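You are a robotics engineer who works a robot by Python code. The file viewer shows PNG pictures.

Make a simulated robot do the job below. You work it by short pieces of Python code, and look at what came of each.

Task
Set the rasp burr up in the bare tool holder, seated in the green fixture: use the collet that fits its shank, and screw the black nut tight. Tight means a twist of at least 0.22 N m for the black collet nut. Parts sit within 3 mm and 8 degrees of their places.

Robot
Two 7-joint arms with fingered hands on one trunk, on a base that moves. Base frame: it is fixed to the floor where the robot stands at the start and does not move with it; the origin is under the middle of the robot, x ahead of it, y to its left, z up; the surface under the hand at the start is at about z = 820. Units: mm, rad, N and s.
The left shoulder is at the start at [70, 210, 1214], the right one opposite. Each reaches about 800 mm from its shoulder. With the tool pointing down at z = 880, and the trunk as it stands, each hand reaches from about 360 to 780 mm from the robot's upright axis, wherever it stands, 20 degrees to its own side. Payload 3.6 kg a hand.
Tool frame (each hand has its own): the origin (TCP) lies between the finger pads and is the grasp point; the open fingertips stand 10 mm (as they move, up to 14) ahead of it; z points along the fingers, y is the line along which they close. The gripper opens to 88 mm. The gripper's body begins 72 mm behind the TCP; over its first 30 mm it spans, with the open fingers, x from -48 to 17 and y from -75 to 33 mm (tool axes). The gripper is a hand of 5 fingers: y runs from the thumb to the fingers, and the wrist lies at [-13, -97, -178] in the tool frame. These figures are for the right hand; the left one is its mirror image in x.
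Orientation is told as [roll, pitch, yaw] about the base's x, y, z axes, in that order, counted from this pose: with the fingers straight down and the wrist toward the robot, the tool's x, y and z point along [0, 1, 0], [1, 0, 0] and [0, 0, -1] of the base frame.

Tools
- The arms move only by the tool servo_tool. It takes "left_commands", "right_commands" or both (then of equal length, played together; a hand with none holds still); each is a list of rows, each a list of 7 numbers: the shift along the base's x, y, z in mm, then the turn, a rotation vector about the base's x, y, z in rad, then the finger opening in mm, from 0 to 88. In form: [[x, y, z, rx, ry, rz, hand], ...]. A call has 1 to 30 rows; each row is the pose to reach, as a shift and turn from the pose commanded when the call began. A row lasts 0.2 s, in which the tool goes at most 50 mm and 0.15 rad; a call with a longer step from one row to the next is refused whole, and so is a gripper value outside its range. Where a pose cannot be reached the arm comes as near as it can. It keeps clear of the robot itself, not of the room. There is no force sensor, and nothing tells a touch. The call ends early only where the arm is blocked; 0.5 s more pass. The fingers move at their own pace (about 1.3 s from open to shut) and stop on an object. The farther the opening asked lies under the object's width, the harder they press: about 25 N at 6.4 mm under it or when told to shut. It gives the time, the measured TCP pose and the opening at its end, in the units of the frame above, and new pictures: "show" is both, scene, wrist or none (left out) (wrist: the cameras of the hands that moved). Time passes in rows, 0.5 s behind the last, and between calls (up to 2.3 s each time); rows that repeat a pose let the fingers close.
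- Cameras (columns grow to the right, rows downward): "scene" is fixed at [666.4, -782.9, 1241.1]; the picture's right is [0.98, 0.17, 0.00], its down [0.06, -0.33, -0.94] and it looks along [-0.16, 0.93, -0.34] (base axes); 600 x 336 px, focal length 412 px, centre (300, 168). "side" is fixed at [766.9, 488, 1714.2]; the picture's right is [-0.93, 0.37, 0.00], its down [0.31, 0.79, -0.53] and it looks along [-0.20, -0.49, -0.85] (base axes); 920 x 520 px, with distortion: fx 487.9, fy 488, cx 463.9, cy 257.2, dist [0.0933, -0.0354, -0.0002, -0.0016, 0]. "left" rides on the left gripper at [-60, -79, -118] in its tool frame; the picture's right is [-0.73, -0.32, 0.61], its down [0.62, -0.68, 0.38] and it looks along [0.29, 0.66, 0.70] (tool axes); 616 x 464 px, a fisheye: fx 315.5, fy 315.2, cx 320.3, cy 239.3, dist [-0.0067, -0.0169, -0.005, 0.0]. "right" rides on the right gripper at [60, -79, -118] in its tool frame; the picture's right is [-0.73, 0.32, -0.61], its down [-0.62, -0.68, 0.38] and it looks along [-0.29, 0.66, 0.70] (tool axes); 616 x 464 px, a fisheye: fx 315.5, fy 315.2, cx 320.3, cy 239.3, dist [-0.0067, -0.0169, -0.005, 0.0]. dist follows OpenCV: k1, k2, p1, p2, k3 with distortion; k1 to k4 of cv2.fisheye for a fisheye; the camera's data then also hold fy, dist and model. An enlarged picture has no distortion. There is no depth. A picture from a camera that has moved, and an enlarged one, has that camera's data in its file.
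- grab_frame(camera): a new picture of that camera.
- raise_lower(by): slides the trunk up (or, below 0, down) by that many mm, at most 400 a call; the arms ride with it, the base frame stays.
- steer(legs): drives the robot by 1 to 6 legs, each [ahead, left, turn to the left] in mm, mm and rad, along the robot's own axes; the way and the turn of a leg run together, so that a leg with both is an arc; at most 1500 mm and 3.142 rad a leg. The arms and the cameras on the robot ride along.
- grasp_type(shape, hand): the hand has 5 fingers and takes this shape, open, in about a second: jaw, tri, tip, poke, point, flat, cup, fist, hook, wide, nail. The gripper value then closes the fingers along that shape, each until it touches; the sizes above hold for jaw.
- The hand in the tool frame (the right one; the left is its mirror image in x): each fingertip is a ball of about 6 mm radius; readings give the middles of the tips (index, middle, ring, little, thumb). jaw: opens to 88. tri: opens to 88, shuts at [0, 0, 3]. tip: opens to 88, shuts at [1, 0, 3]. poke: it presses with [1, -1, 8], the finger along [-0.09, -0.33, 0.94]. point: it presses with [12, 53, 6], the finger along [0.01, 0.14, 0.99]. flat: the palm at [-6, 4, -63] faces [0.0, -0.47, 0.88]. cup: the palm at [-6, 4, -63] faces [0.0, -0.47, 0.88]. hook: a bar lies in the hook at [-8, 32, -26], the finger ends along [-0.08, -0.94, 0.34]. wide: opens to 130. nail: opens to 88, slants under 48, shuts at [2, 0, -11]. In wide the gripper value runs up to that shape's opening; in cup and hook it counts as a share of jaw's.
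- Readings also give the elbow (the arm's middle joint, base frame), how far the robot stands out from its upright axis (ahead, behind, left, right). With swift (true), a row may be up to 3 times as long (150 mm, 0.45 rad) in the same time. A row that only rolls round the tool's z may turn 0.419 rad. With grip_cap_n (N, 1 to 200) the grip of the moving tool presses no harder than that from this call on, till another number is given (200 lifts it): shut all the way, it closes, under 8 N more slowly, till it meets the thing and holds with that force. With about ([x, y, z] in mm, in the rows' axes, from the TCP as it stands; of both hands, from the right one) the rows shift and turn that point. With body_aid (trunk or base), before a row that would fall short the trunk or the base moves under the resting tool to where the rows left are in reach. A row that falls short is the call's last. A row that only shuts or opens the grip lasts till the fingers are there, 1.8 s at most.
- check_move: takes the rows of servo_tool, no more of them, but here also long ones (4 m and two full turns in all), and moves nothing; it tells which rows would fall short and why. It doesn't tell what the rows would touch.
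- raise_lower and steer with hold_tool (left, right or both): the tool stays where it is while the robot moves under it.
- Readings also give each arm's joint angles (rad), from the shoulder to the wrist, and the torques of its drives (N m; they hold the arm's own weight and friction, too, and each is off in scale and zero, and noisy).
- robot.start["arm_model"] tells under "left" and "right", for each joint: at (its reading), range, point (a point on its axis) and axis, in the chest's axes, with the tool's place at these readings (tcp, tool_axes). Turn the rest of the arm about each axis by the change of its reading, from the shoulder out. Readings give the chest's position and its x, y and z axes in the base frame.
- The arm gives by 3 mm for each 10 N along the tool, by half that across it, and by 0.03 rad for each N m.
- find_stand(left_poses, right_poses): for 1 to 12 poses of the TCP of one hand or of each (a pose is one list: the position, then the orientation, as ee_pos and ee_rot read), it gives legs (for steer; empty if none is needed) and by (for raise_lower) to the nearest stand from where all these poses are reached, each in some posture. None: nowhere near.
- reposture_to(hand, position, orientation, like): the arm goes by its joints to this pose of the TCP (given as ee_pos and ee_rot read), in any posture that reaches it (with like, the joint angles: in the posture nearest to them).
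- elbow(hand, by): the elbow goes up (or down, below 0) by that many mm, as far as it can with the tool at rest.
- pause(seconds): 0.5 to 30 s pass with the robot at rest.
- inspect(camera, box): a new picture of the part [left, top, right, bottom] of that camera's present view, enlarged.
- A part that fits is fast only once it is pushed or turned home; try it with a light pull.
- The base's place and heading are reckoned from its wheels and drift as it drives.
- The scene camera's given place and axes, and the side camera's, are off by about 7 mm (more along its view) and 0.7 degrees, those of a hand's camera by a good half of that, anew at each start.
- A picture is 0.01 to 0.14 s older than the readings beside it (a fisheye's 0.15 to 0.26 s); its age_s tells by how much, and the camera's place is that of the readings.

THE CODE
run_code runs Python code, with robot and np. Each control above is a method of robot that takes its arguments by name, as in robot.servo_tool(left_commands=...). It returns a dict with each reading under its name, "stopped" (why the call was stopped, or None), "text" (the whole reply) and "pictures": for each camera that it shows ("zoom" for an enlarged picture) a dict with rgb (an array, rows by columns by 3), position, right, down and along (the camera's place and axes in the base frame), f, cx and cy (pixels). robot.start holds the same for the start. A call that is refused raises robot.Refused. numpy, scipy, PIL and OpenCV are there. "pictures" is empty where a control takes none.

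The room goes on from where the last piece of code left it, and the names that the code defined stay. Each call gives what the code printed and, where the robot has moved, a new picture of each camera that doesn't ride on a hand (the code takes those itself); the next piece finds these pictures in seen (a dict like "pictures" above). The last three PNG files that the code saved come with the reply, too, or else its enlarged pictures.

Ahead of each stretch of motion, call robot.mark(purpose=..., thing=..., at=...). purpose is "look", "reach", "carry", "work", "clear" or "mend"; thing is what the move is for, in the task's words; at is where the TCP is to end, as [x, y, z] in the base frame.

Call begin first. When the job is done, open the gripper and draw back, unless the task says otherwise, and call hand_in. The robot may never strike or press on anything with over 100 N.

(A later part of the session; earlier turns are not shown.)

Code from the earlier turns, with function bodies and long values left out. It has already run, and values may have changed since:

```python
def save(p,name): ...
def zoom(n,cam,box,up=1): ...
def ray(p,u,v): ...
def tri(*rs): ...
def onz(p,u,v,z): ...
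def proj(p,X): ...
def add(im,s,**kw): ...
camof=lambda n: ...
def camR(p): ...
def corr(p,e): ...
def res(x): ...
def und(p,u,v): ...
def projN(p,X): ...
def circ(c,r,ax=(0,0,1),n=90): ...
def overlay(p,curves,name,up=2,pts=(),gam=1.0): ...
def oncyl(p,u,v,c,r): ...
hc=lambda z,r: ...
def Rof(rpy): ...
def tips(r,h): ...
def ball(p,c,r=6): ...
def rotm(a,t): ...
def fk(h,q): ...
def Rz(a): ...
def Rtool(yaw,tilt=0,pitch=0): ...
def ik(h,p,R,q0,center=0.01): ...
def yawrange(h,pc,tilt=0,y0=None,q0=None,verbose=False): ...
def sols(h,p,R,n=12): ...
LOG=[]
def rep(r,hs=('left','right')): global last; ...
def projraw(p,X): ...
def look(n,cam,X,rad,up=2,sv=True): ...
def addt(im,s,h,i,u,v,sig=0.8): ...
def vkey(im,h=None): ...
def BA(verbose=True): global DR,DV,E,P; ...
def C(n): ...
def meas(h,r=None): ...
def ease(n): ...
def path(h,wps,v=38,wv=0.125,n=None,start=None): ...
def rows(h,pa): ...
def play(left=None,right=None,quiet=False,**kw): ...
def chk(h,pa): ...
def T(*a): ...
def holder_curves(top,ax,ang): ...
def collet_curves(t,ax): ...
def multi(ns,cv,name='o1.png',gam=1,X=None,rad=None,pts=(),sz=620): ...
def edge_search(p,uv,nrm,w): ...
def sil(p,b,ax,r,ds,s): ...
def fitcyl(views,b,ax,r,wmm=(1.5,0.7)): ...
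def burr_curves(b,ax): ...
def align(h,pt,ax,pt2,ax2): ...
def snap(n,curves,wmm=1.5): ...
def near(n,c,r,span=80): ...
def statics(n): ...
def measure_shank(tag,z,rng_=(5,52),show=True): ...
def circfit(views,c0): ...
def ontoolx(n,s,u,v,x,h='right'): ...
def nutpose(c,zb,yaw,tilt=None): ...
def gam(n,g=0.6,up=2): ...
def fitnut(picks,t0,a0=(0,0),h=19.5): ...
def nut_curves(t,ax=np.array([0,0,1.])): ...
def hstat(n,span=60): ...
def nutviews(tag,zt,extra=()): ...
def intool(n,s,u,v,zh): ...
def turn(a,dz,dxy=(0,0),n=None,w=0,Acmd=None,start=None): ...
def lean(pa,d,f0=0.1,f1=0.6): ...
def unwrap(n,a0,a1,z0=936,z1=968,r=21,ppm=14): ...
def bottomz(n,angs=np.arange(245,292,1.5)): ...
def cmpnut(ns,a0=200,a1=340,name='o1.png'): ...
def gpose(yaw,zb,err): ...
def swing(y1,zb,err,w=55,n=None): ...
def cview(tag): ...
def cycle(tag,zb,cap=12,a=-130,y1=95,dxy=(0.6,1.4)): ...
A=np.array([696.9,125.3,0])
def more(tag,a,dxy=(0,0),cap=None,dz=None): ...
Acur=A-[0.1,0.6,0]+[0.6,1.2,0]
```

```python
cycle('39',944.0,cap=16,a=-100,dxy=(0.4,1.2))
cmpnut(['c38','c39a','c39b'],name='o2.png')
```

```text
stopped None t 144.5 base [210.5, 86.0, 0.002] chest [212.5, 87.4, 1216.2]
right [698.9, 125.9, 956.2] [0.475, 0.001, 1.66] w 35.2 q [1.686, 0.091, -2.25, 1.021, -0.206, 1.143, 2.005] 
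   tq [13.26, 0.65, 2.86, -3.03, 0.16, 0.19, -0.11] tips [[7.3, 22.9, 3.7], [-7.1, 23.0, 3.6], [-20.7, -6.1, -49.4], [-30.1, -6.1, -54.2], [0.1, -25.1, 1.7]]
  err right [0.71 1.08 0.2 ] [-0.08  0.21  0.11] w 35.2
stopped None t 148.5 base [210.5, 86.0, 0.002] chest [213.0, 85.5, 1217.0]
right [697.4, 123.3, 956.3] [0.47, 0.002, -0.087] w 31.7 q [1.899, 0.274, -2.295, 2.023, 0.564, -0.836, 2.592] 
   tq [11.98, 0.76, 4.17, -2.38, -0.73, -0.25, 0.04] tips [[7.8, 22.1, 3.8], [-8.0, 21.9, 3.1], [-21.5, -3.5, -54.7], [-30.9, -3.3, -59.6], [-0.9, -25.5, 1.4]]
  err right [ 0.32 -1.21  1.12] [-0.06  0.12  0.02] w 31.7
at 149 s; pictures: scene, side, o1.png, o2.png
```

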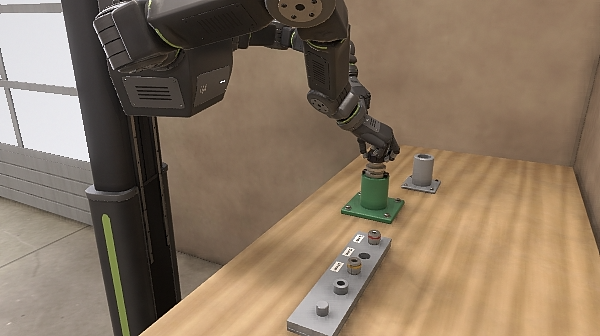

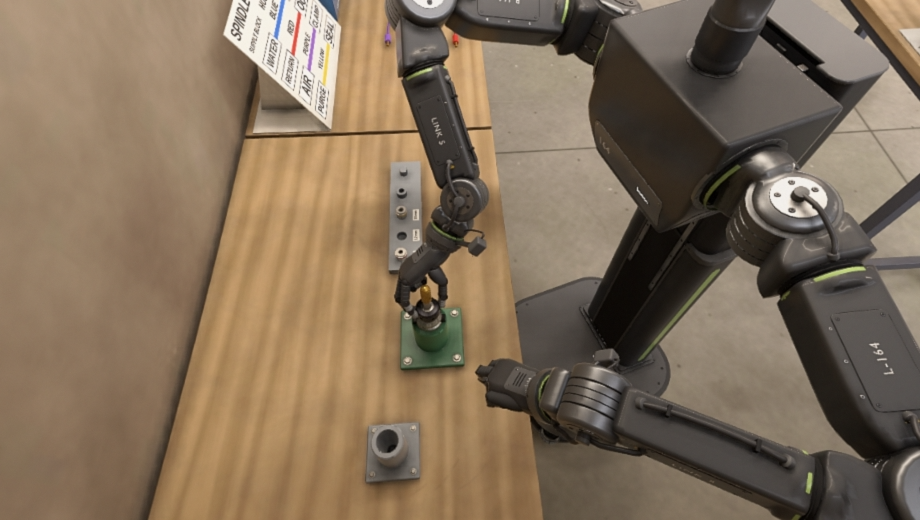

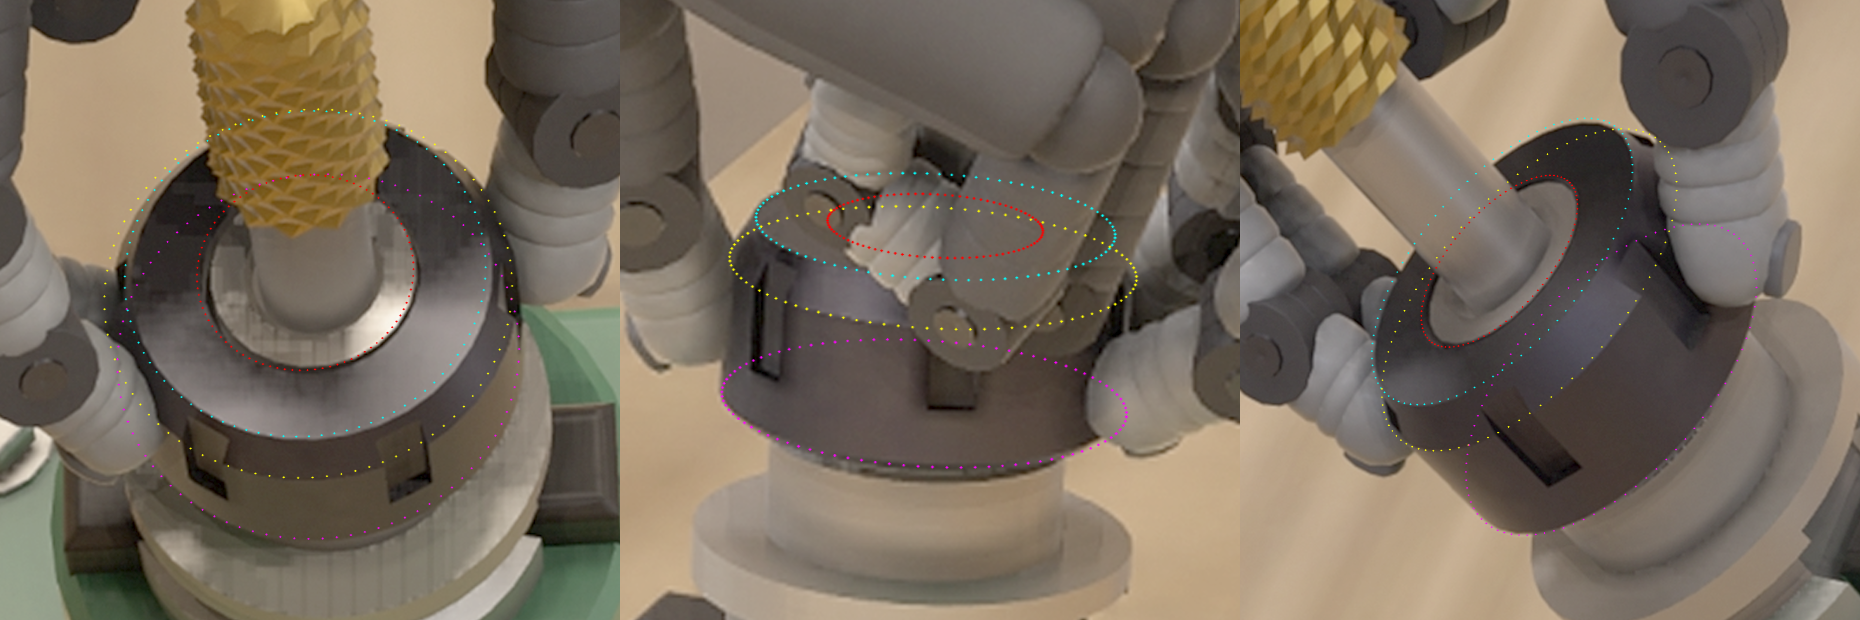

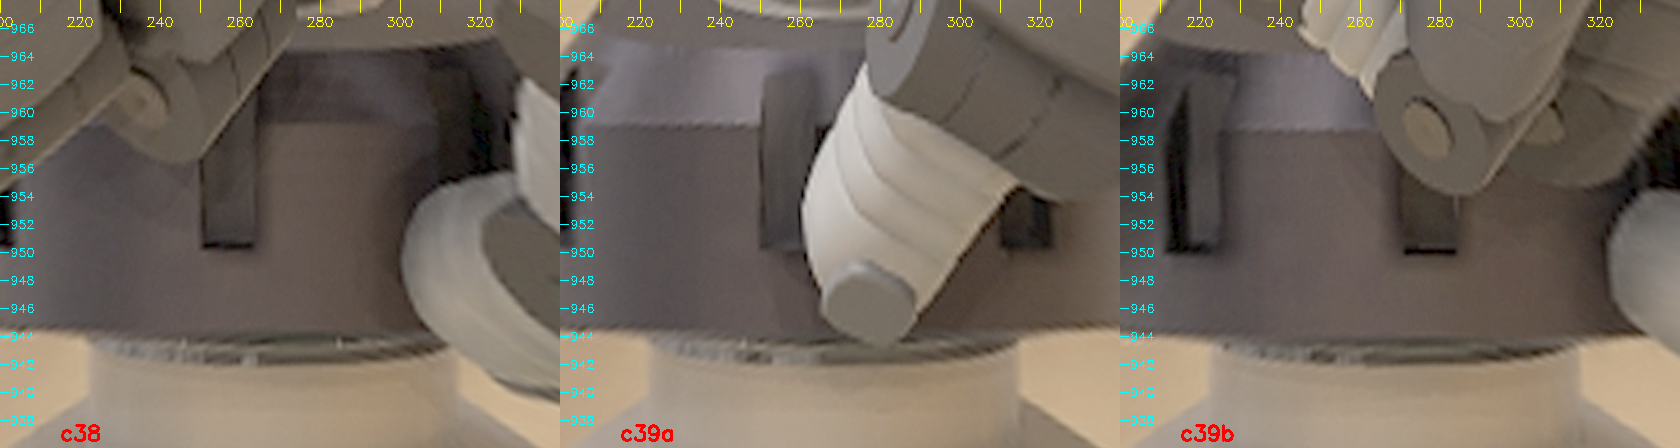

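```python
Acur=A-[0.1,0.6,0]+[0.4,1.2,0]
more('40',-30,(0.4,0.5))
cmpnut(['c39b','c40'],name='o2.png')
```

```text
stopped None t 150.1 base [210.5, 86.0, 0.002] chest [213.2, 85.6, 1214.2]
right [696.1, 123.2, 954.9] [0.471, -0.002, -0.612] w 31.9 q [1.759, 0.159, -2.105, 1.979, 0.785, -1.375, 2.836] 
   tq [10.84, 0.25, 4.36, -1.54, -0.88, -0.02, 0.01] tips [[7.8, 22.1, 3.8], [-8.0, 21.9, 3.1], [-21.5, -3.5, -54.7], [-30.9, -3.3, -59.6], [-0.9, -25.5, 1.4]]
  err right [-0.7  -2.05 -0.16] [-0.08 -0.09 -0.07] w 31.9
at 150 s; pictures: scene, side, o1.png, o2.png
```

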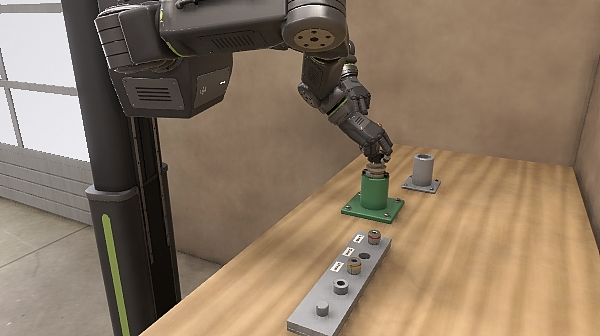

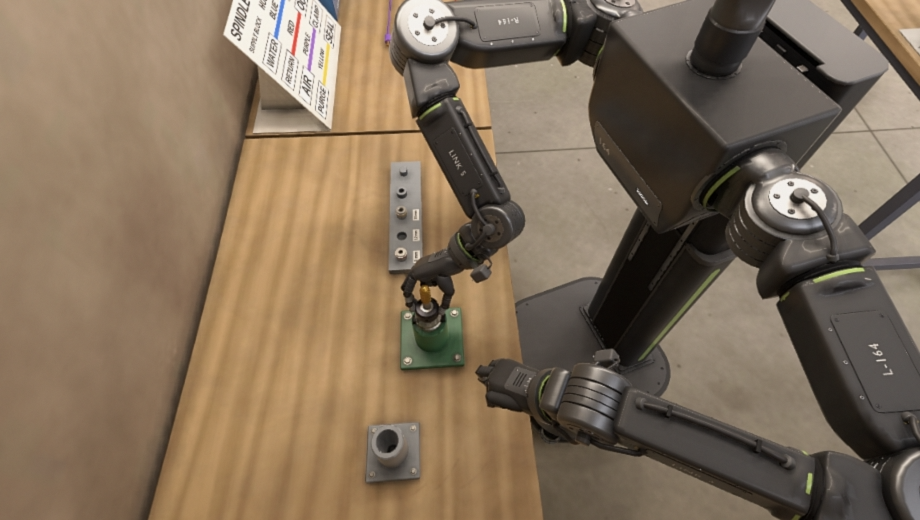

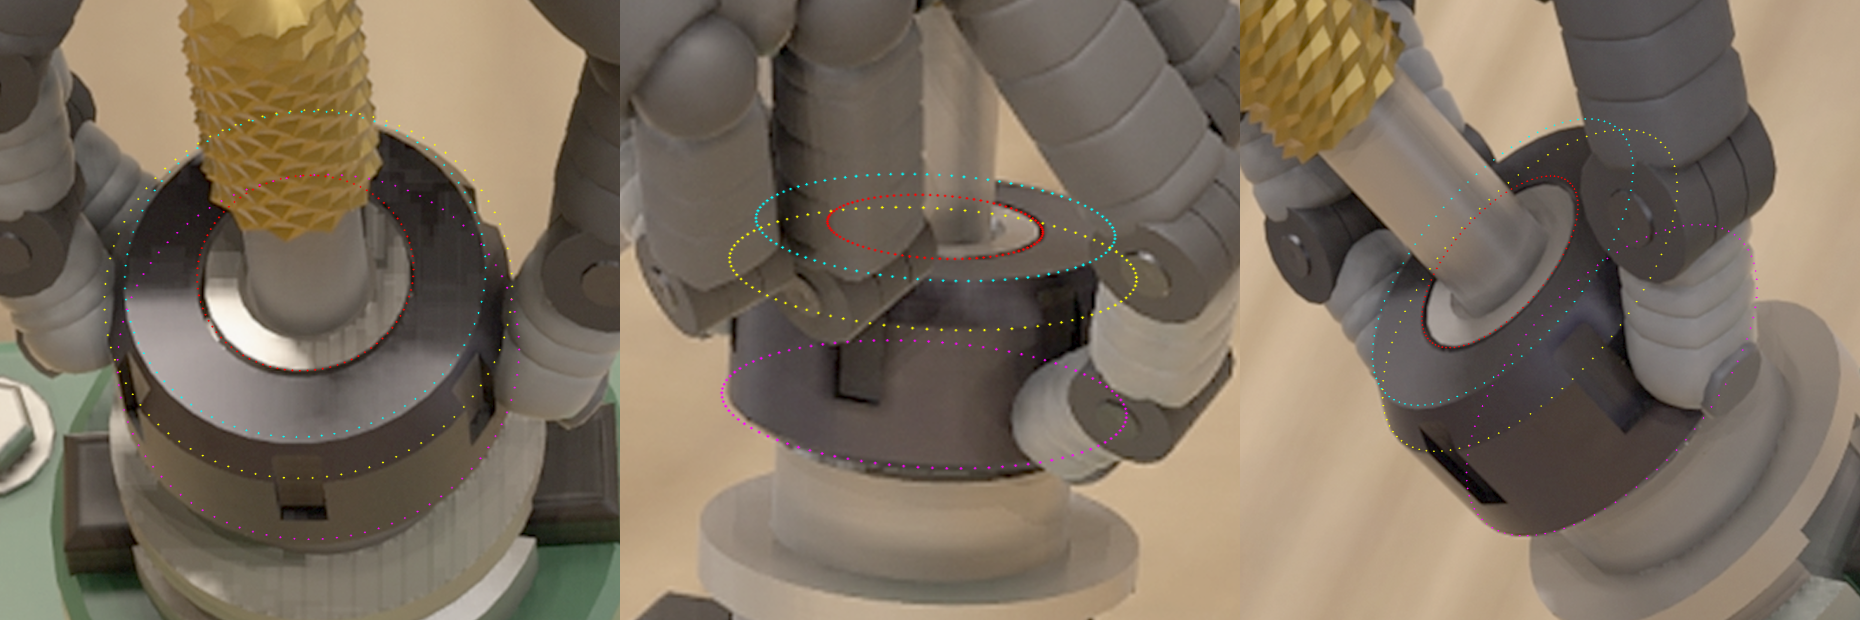

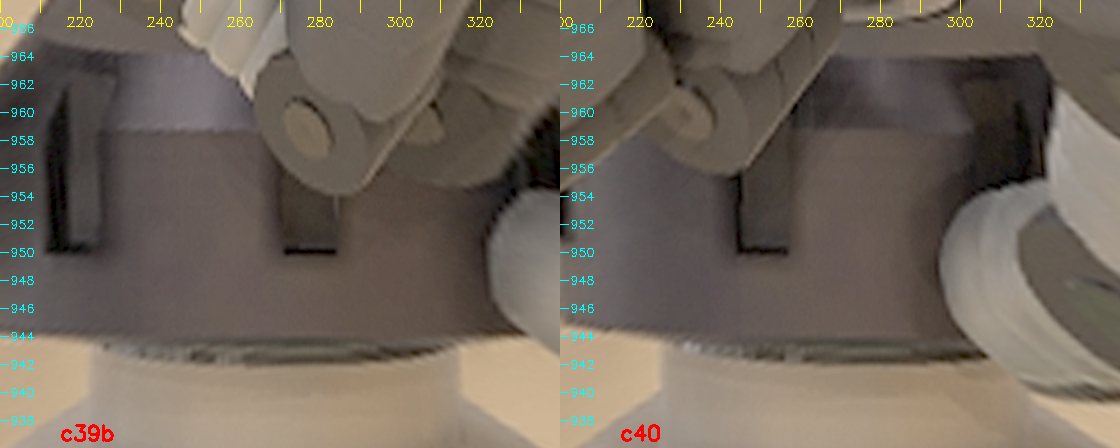

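```python
A=np.array([697.1,125.3,0])
cycle('41',943.5,cap=16,a=-70,dxy=(0.1,0.6))
cmpnut(['c40','c41a','c41b'],name='o2.png')
```

```text
stopped None t 157.2 base [210.5, 86.0, 0.002] chest [213.0, 87.6, 1213.5]
right [699.9, 125.3, 955.8] [0.475, 0.003, 1.66] w 35.2 q [1.686, 0.098, -2.231, 1.026, -0.227, 1.147, 2.025] 
   tq [13.1, 0.87, 3.02, -2.78, 0.17, 0.17, -0.12] tips [[6.8, 22.8, 3.0], [-7.9, 24.0, 2.8], [-21.5, -4.7, -49.4], [-30.3, -7.2, -54.4], [0.2, -24.1, 2.1]]
  err right [1.51 0.48 0.3 ] [-0.19  0.2   0.11] w 35.2
stopped None t 160.1 base [210.6, 86.0, 0.002] chest [212.8, 87.3, 1213.6]
right [698.4, 122.7, 954.4] [0.467, 0.004, 0.437] w 33.3 q [2.026, 0.244, -2.505, 1.878, 0.12, -0.208, 2.686] 
   tq [10.18, 0.02, 2.54, -0.1, -0.16, 0.16, -0.02] tips [[8.3, 23.3, 3.2], [-8.0, 23.3, 3.0], [-20.7, -4.7, -55.6], [-30.5, -4.8, -59.1], [-0.8, -24.2, 2.6]]
  err right [ 0.71 -1.33 -0.41] [-0.32  0.1   0.04] w 33.3
at 160 s; pictures: scene, side, o1.png, o2.png
```

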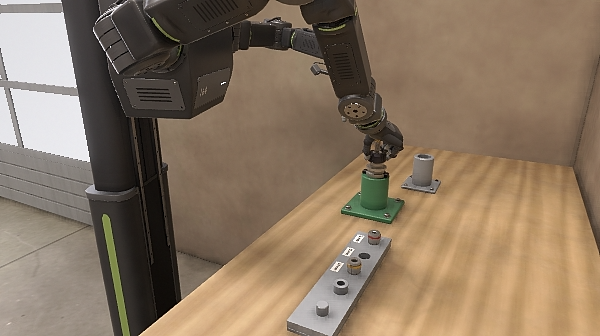

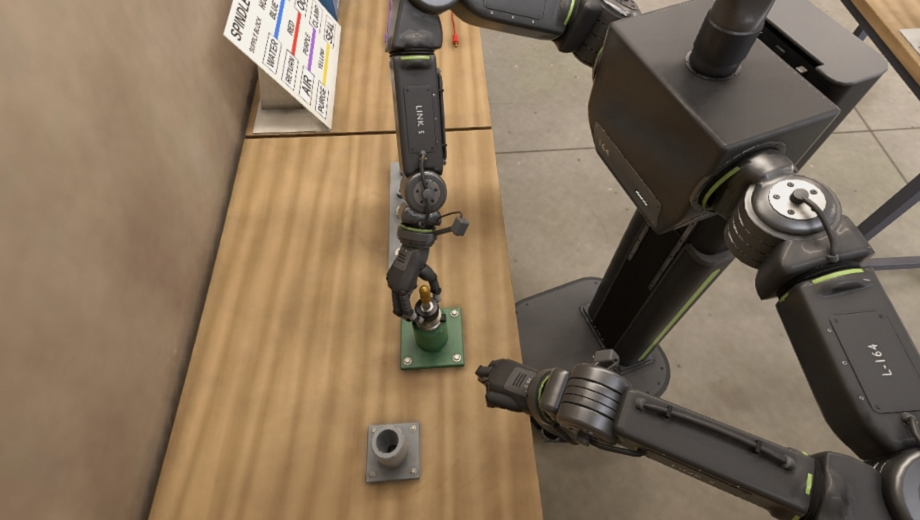

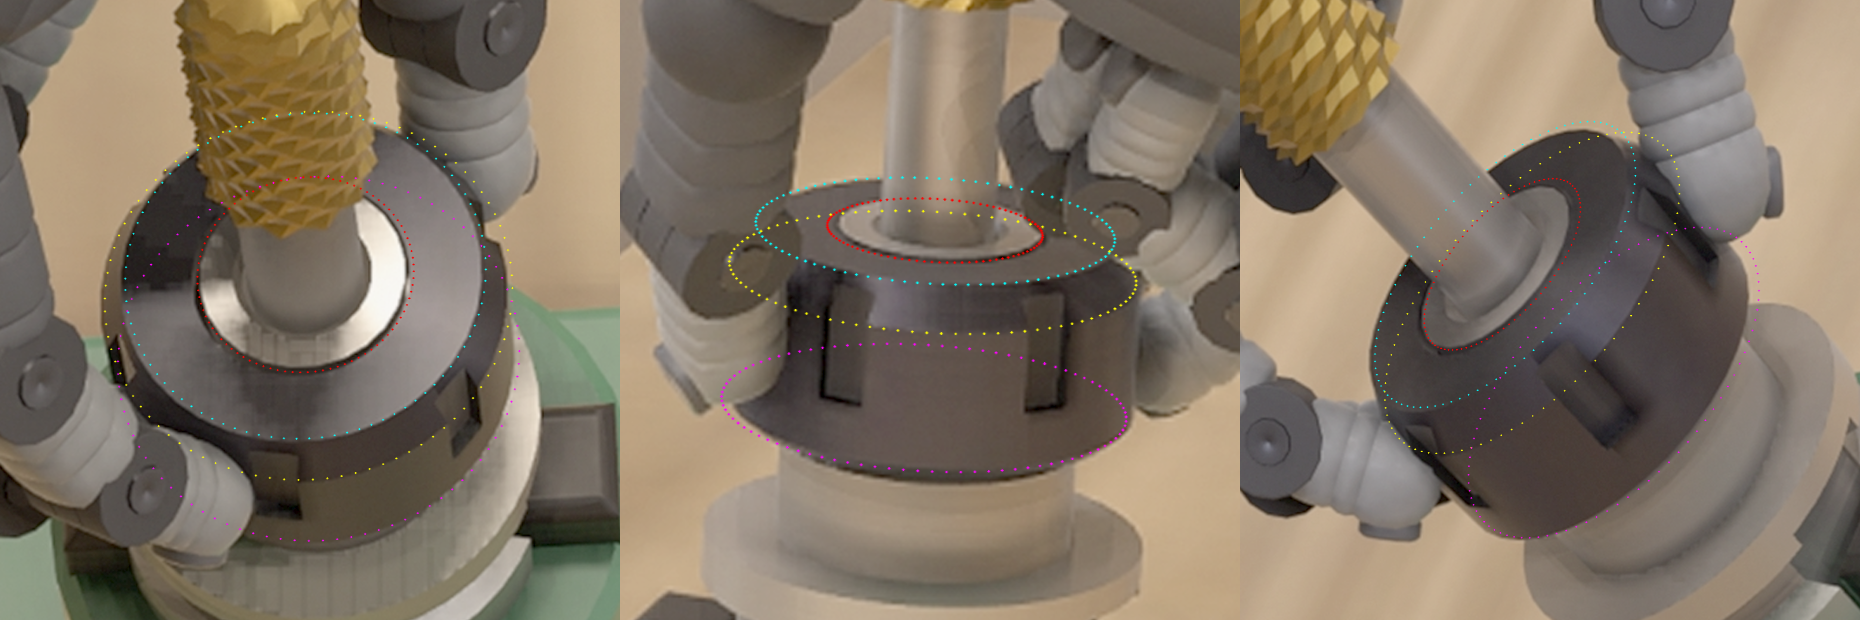

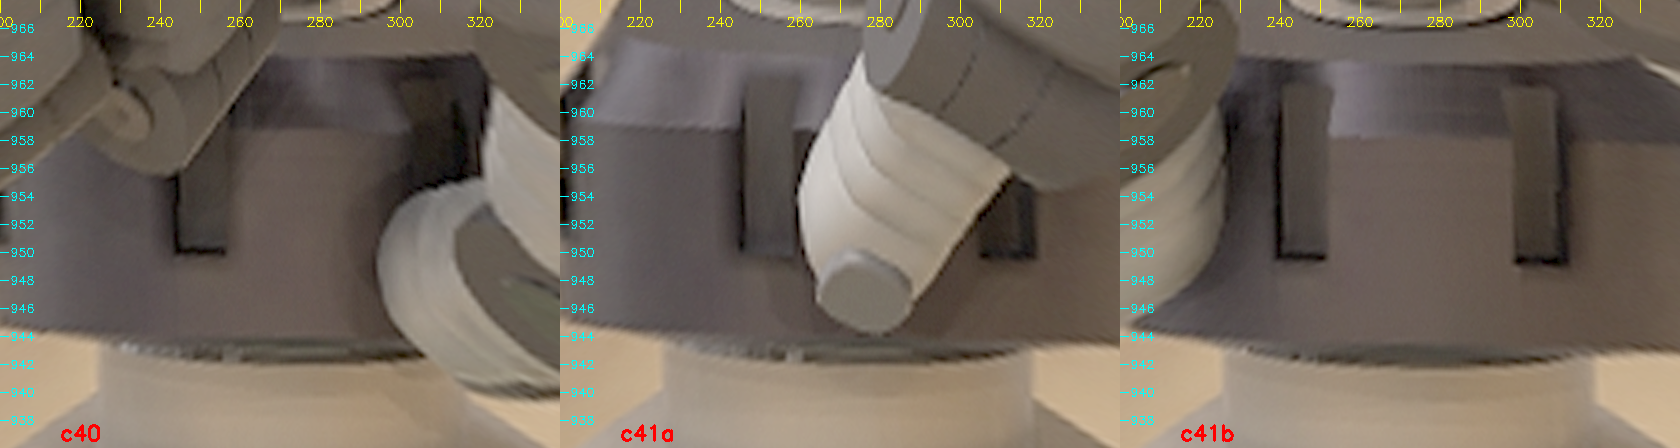

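```python
Acur=A-[0.1,0.6,0]+[0.1,0.6,0]
more('42',-45,(-0.2,0.7))
cmpnut(['c41b','c42'],name='o2.png')
```

```text
stopped None t 162.3 base [210.6, 86.0, 0.002] chest [213.1, 85.4, 1214.3]
right [696.3, 123.9, 954.3] [0.472, -0.003, -0.347] w 33.5 q [1.737, 0.286, -2.096, 2.032, 0.642, -1.199, 2.613] 
   tq [8.61, -0.53, 3.37, 1.81, -0.22, 0.5, -0.18] tips [[6.5, 23.1, 3.3], [-8.0, 23.3, 3.0], [-20.7, -4.7, -55.6], [-30.5, -4.8, -59.1], [-0.3, -23.5, 2.0]]
  err right [-0.12 -0.78 -0.32] [-0.02 -0.18  0.12] w 33.5
at 162 s; pictures: scene, side, o1.png, o2.png
```

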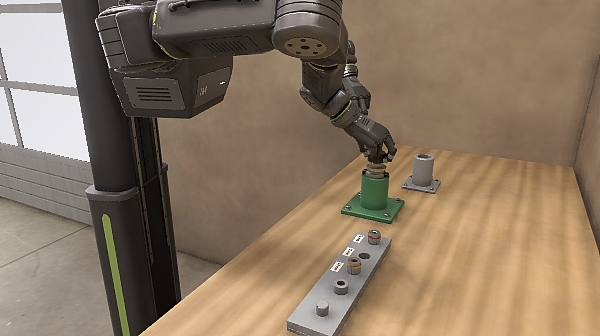

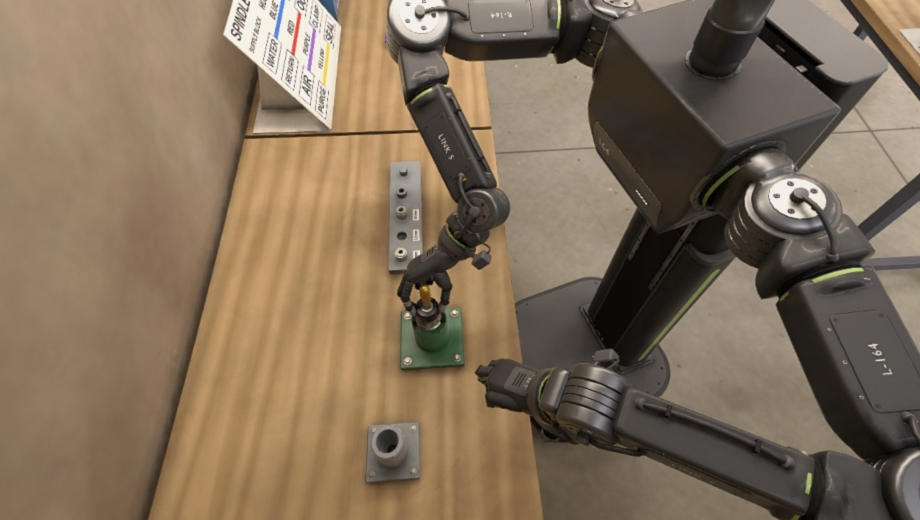

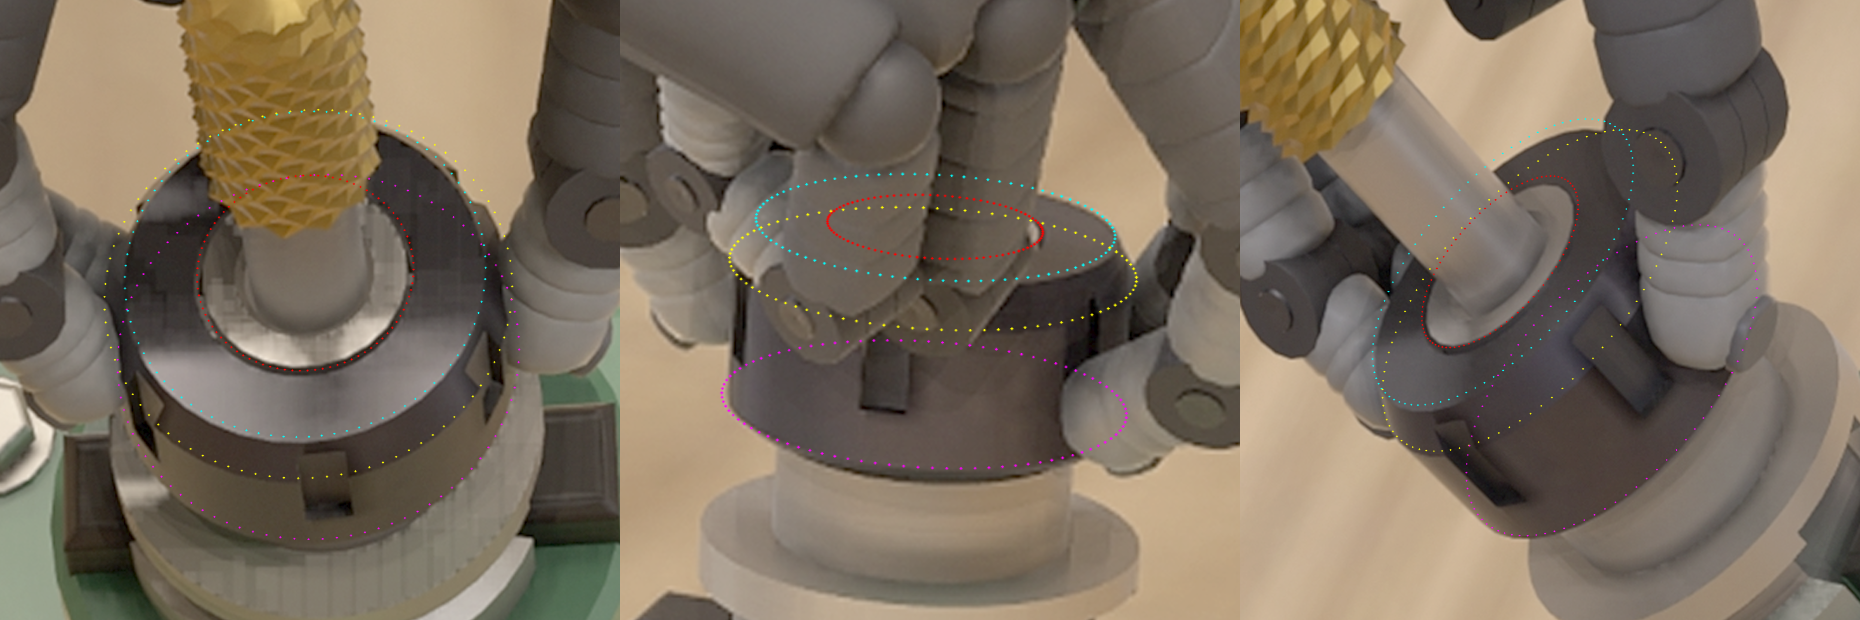

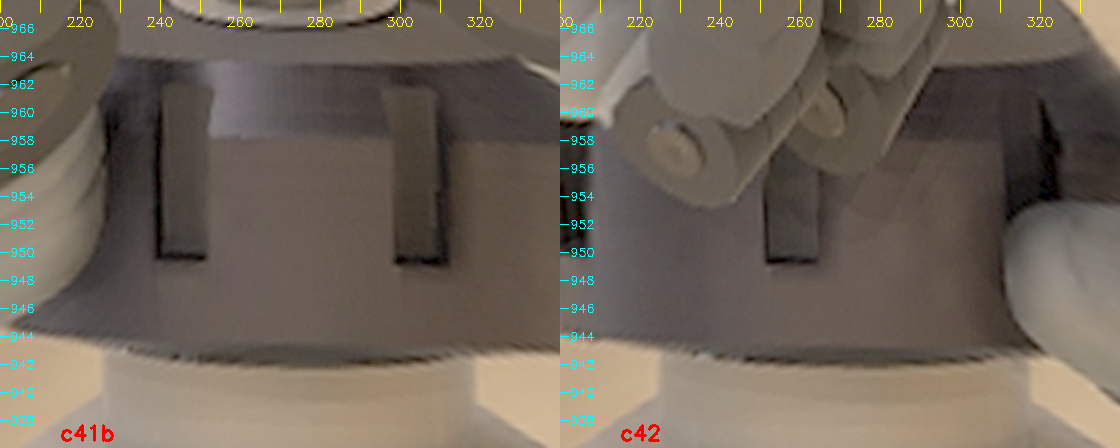

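```python
A=np.array([697.2,125.1,0])
cycle('43',943.0,cap=16,a=-90,dxy=(0.0,1.0))
cmpnut(['c42','c43a','c43b'],name='o2.png')
```

```text
stopped None t 169.2 base [210.5, 86.0, 0.002] chest [212.5, 86.6, 1213.3]
right [697.7, 124.1, 955.0] [0.474, -0.001, 1.659] w 33.9 q [1.688, 0.101, -2.238, 1.031, -0.216, 1.143, 2.012] 
   tq [13.14, 0.95, 2.78, -3.31, 0.09, 0.11, -0.14] tips [[6.5, 23.1, 3.3], [-9.0, 23.8, 2.9], [-20.7, -6.1, -52.2], [-30.0, -6.8, -57.8], [-0.3, -23.5, 2.0]]
  err right [-0.79 -0.52  0.  ] [0.04 0.16 0.05] w 33.9
stopped None t 172.7 base [210.6, 86.0, 0.002] chest [214.4, 86.8, 1214.4]
right [696.4, 123.7, 954.0] [0.472, 0.0, 0.089] w 32.8 q [1.967, 0.264, -2.389, 1.998, 0.459, -0.618, 2.59] 
   tq [9.69, 0.37, 3.39, 0.53, -0.33, 0.16, -0.01] tips [[8.2, 22.9, 2.9], [-8.1, 23.4, 3.1], [-21.2, -4.5, -55.2], [-31.1, -5.2, -60.0], [-0.3, -23.5, 2.0]]
  err right [-0.82 -0.41 -0.23] [0.04 0.   0.1 ] w 32.8
at 173 s; pictures: scene, side, o1.png, o2.png
```

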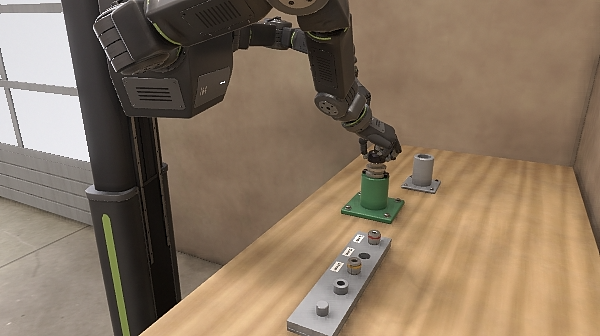

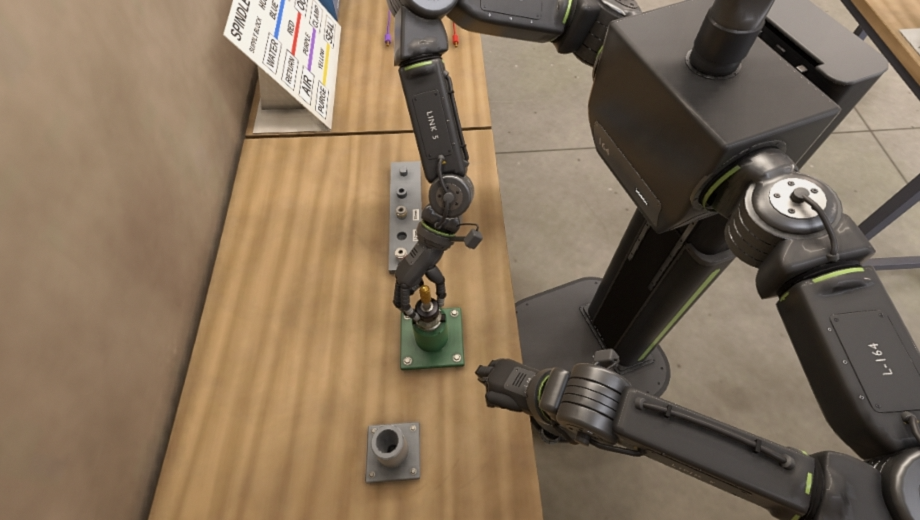

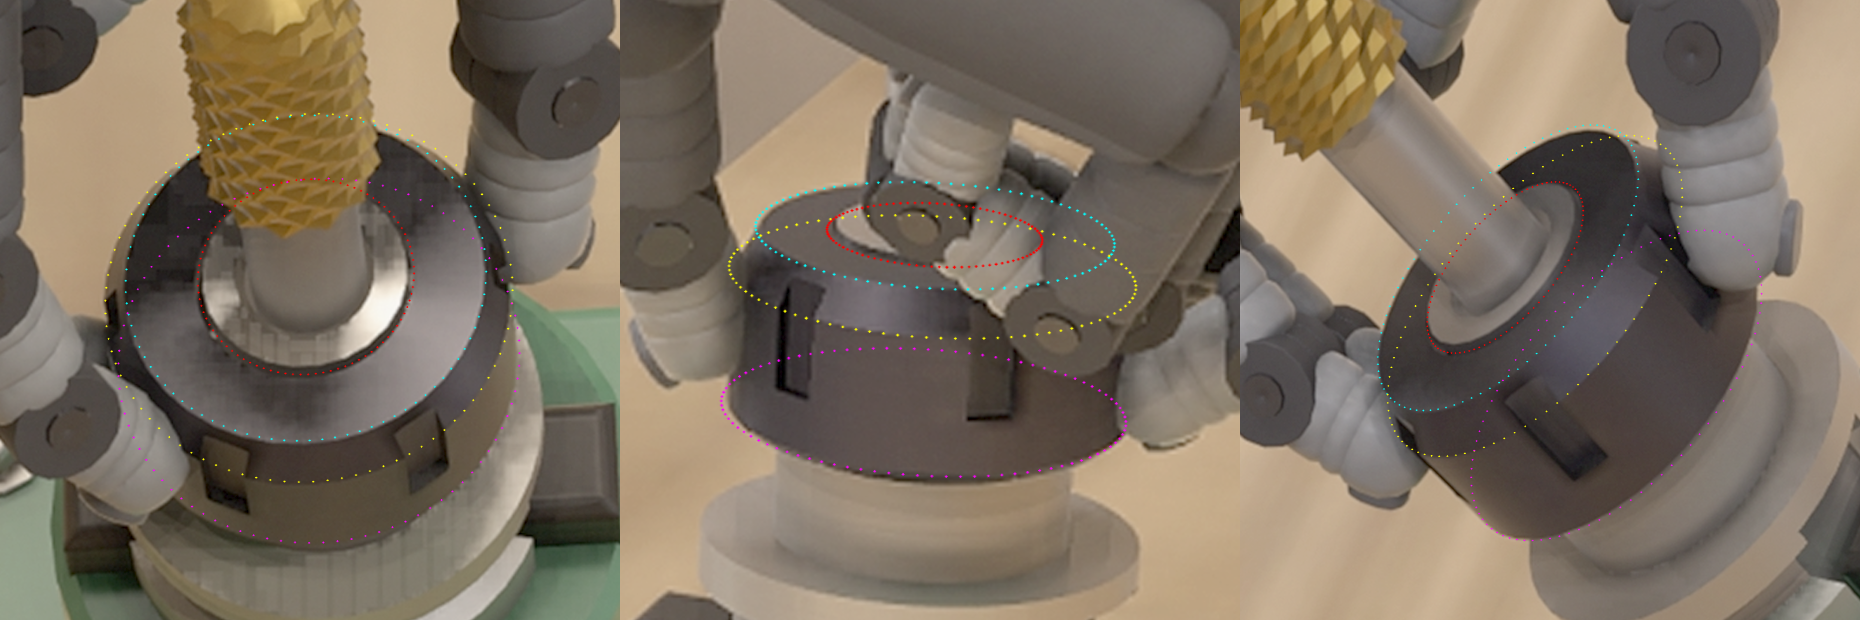

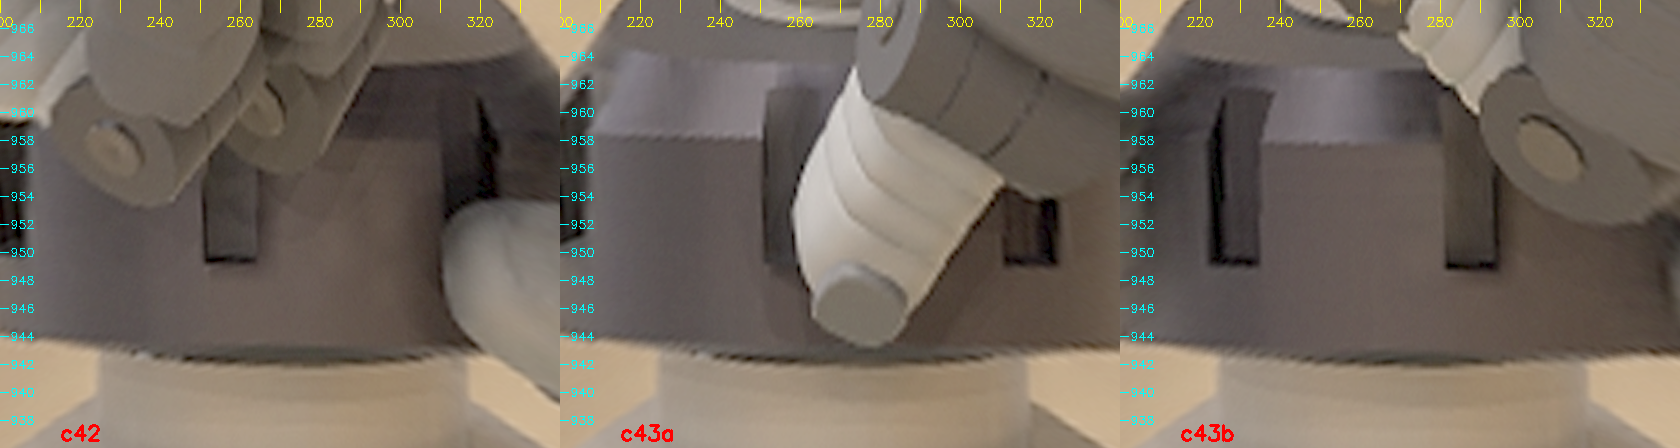

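```python
Acur=A-[0.1,0.6,0]+[0.0,1.0,0]
more('44',-40,(0.3,0.5))
cmpnut(['c43b','c44'],name='o2.png')
```

```text
stopped None t 174.6 base [210.6, 86.1, 0.002] chest [212.9, 87.1, 1214.5]
right [697.5, 126.2, 954.2] [0.468, -0.002, -0.604] w 32.4 q [1.719, 0.18, -2.07, 1.977, 0.761, -1.4, 2.801] 
   tq [8.65, 0.7, 2.48, 1.45, 0.3, -0.39, 0.03] tips [[7.4, 21.5, 2.9], [-6.2, 23.8, 4.0], [-21.2, -4.5, -55.2], [-31.1, -5.2, -60.0], [-1.3, -23.8, 1.6]]
  err right [0.9  1.35 0.14] [-0.22  0.01  0.39] w 32.4
at 175 s; pictures: scene, side, o1.png, o2.png
```

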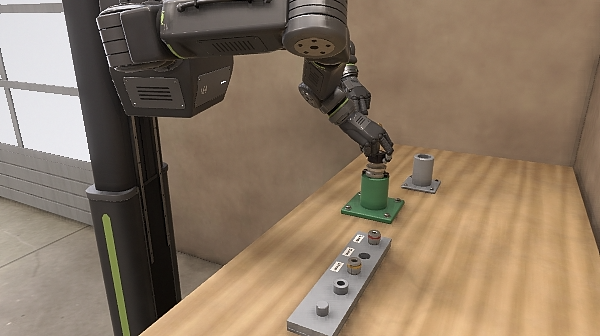

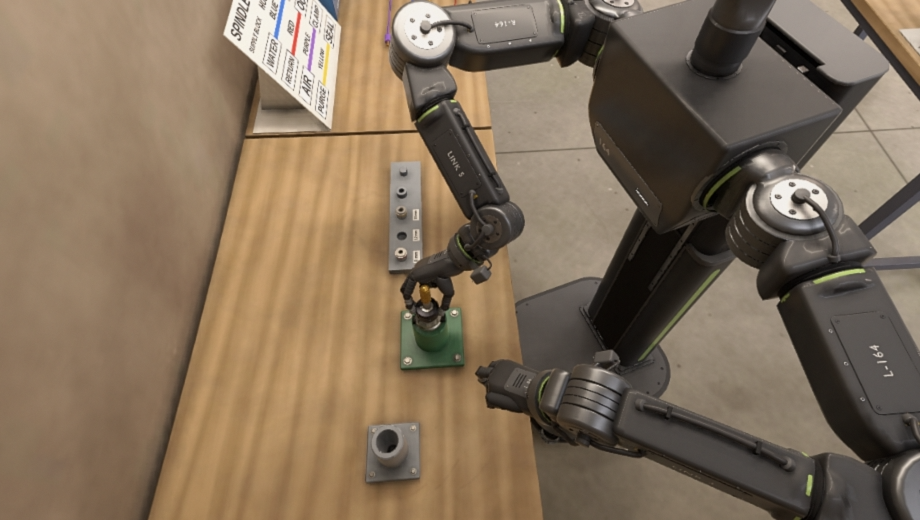

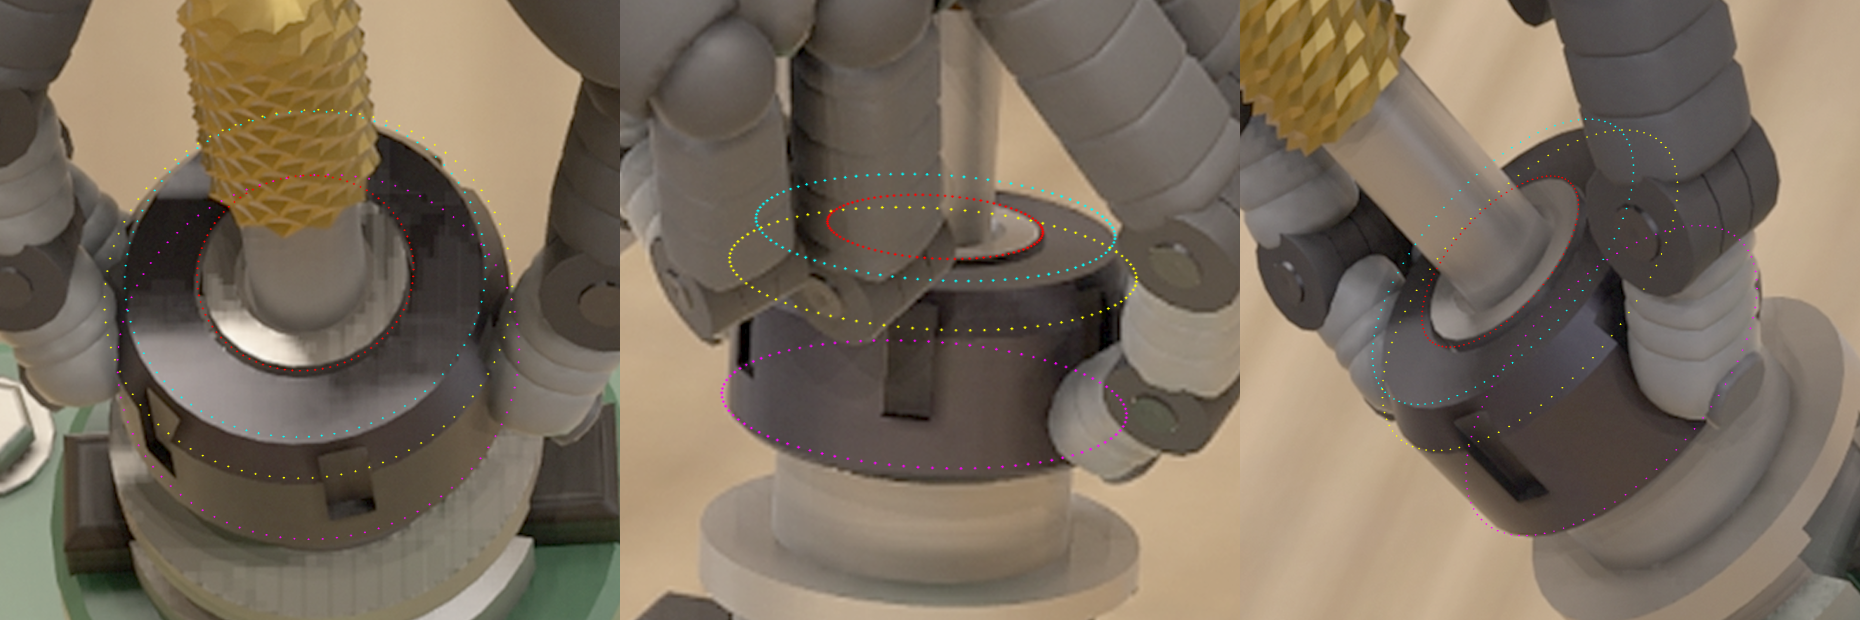

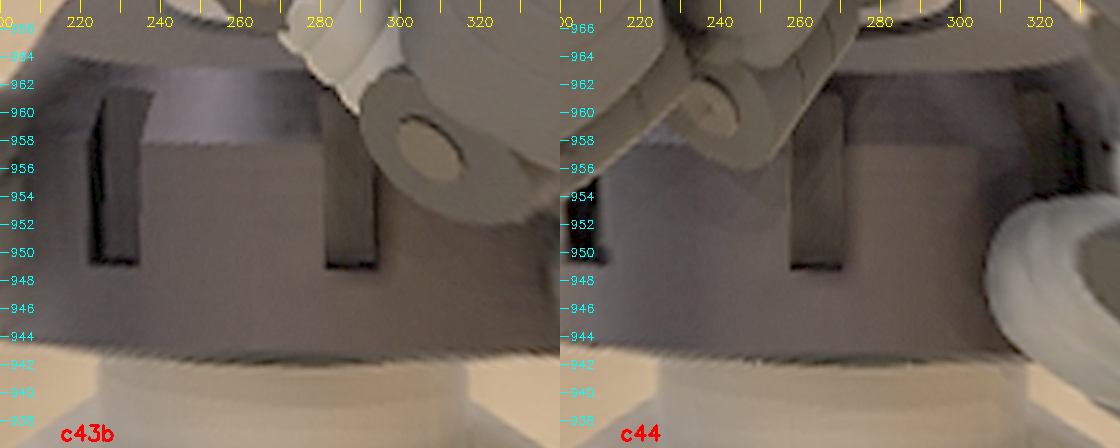

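```python
def wrench(r,base):
    q=np.array(r['right_joint angles']);p,R,pts,axs=fk('right',q);p=p+R@[0,0,2.8]
    J=np.c_[np.cross(axs,p-pts)/1000,axs];sig=np.array([.3,.35,.25,.3,.06,.07,.035])
    W=np.r_[[1/30.]*3,1/0.1,1/0.1,1/5.]
    M=np.vstack([J/sig[:,None],np.diag(W)]);y=np.r_[(np.array(r['right_joint torques'])-base)/sig,np.zeros(6)]
    x=np.linalg.lstsq(M,y,rcond=None)[0];return x,np.sqrt(np.diag(np.linalg.inv(M.T@M)))[5]
ends=[l for l in LOG if abs(l['right_ee_rot'][2]+0.61)<0.03]
base=np.mean([l['right_joint torques'] for l in ends[:-1]],0)
for l in ends: print(l['clock'],l['right_ee_rot'][2],*wrench(l,base))
```

```text
88.6 -0.613 [-2.84 -3.62  0.41  0.04 -0.04  0.1 ] 0.08826692542253582
100.5 -0.611 [ 1.21  1.12  0.14 -0.01  0.01 -0.06] 0.08868448562482868
112.8 -0.61 [ 0.84  0.55 -1.34  0.02  0.01 -0.01] 0.08876137809880597
124.9 -0.61 [-0.37  0.57  1.38  0.    0.05 -0.01] 0.08887914255856386
137.4 -0.614 [-0.88 -0.19  0.04  0.01 -0.05 -0.01] 0.0888635402867056
150.1 -0.612 [ 2.09  1.58 -0.69 -0.07  0.02 -0.01] 0.08916587328498503
174.6 -0.604 [-5.04 -3.06 -1.06  0.04 -0.14 -0.21] 0.08906881052289471
at 175 s; pictures: none, as the robot has not moved
```

```python
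A=np.array([697.5,125.0,0])
pa=swing(np.radians(25),942.6,[0.2,0.0,0.0]);pa+=[(pa[-1][0],pa[-1][1],0)]
robot.mark(purpose='work',thing='black collet nut',at=pa[-1][0].tolist())
play(right=pa,grip_cap_n=200)
cview('45a');g45=last
Acur=A-[0.2,0.0,0]
s=turn(np.radians(-30),-0.2,(0,0.3),Acmd=Acur,n=7)
play(right=s)
cview('45b');nutviews('45v',961.9)
cmpnut(['c44','c45a','c45b'],name='o2.png')
```

```text
stopped None t 179.6 base [210.5, 86.0, 0.002] chest [213.8, 86.6, 1212.7]
right [697.6, 124.2, 955.8] [0.468, 0.0, 0.441] w 30.2 q [1.885, 0.387, -2.309, 1.881, 0.695, -0.3, 1.946] 
   tq [11.25, 0.54, 2.69, -1.32, -0.18, 0.02, -0.08] tips [[7.4, 21.5, 2.9], [-7.7, 23.4, 2.7], [-20.5, -6.4, -50.7], [-30.2, -6.9, -56.5], [-1.0, -23.2, 1.1]]
  err right [-0.29  0.47  0.7 ] [-0.17 -0.08  0.27] w 30.2
stopped None t 181.7 base [210.6, 86.0, 0.002] chest [212.6, 86.1, 1215.6]
right [697.3, 123.3, 956.1] [0.468, 0.006, -0.073] w 27.3 q [1.744, 0.389, -2.117, 2.023, 0.59, -0.927, 2.363] 
   tq [9.7, 0.34, 2.86, 0.86, -0.07, -0.09, 0.29] tips [[8.6, 22.0, 3.8], [-6.4, 23.6, 3.5], [-20.2, -3.7, -54.9], [-30.9, -5.0, -59.8], [-8.5, -22.0, 1.6]]
  err right [ 0.12 -0.61  1.2 ] [-0.16  0.36  0.82] w 27.3
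at 182 s; pictures: scene, side, o1.png, o2.png
```

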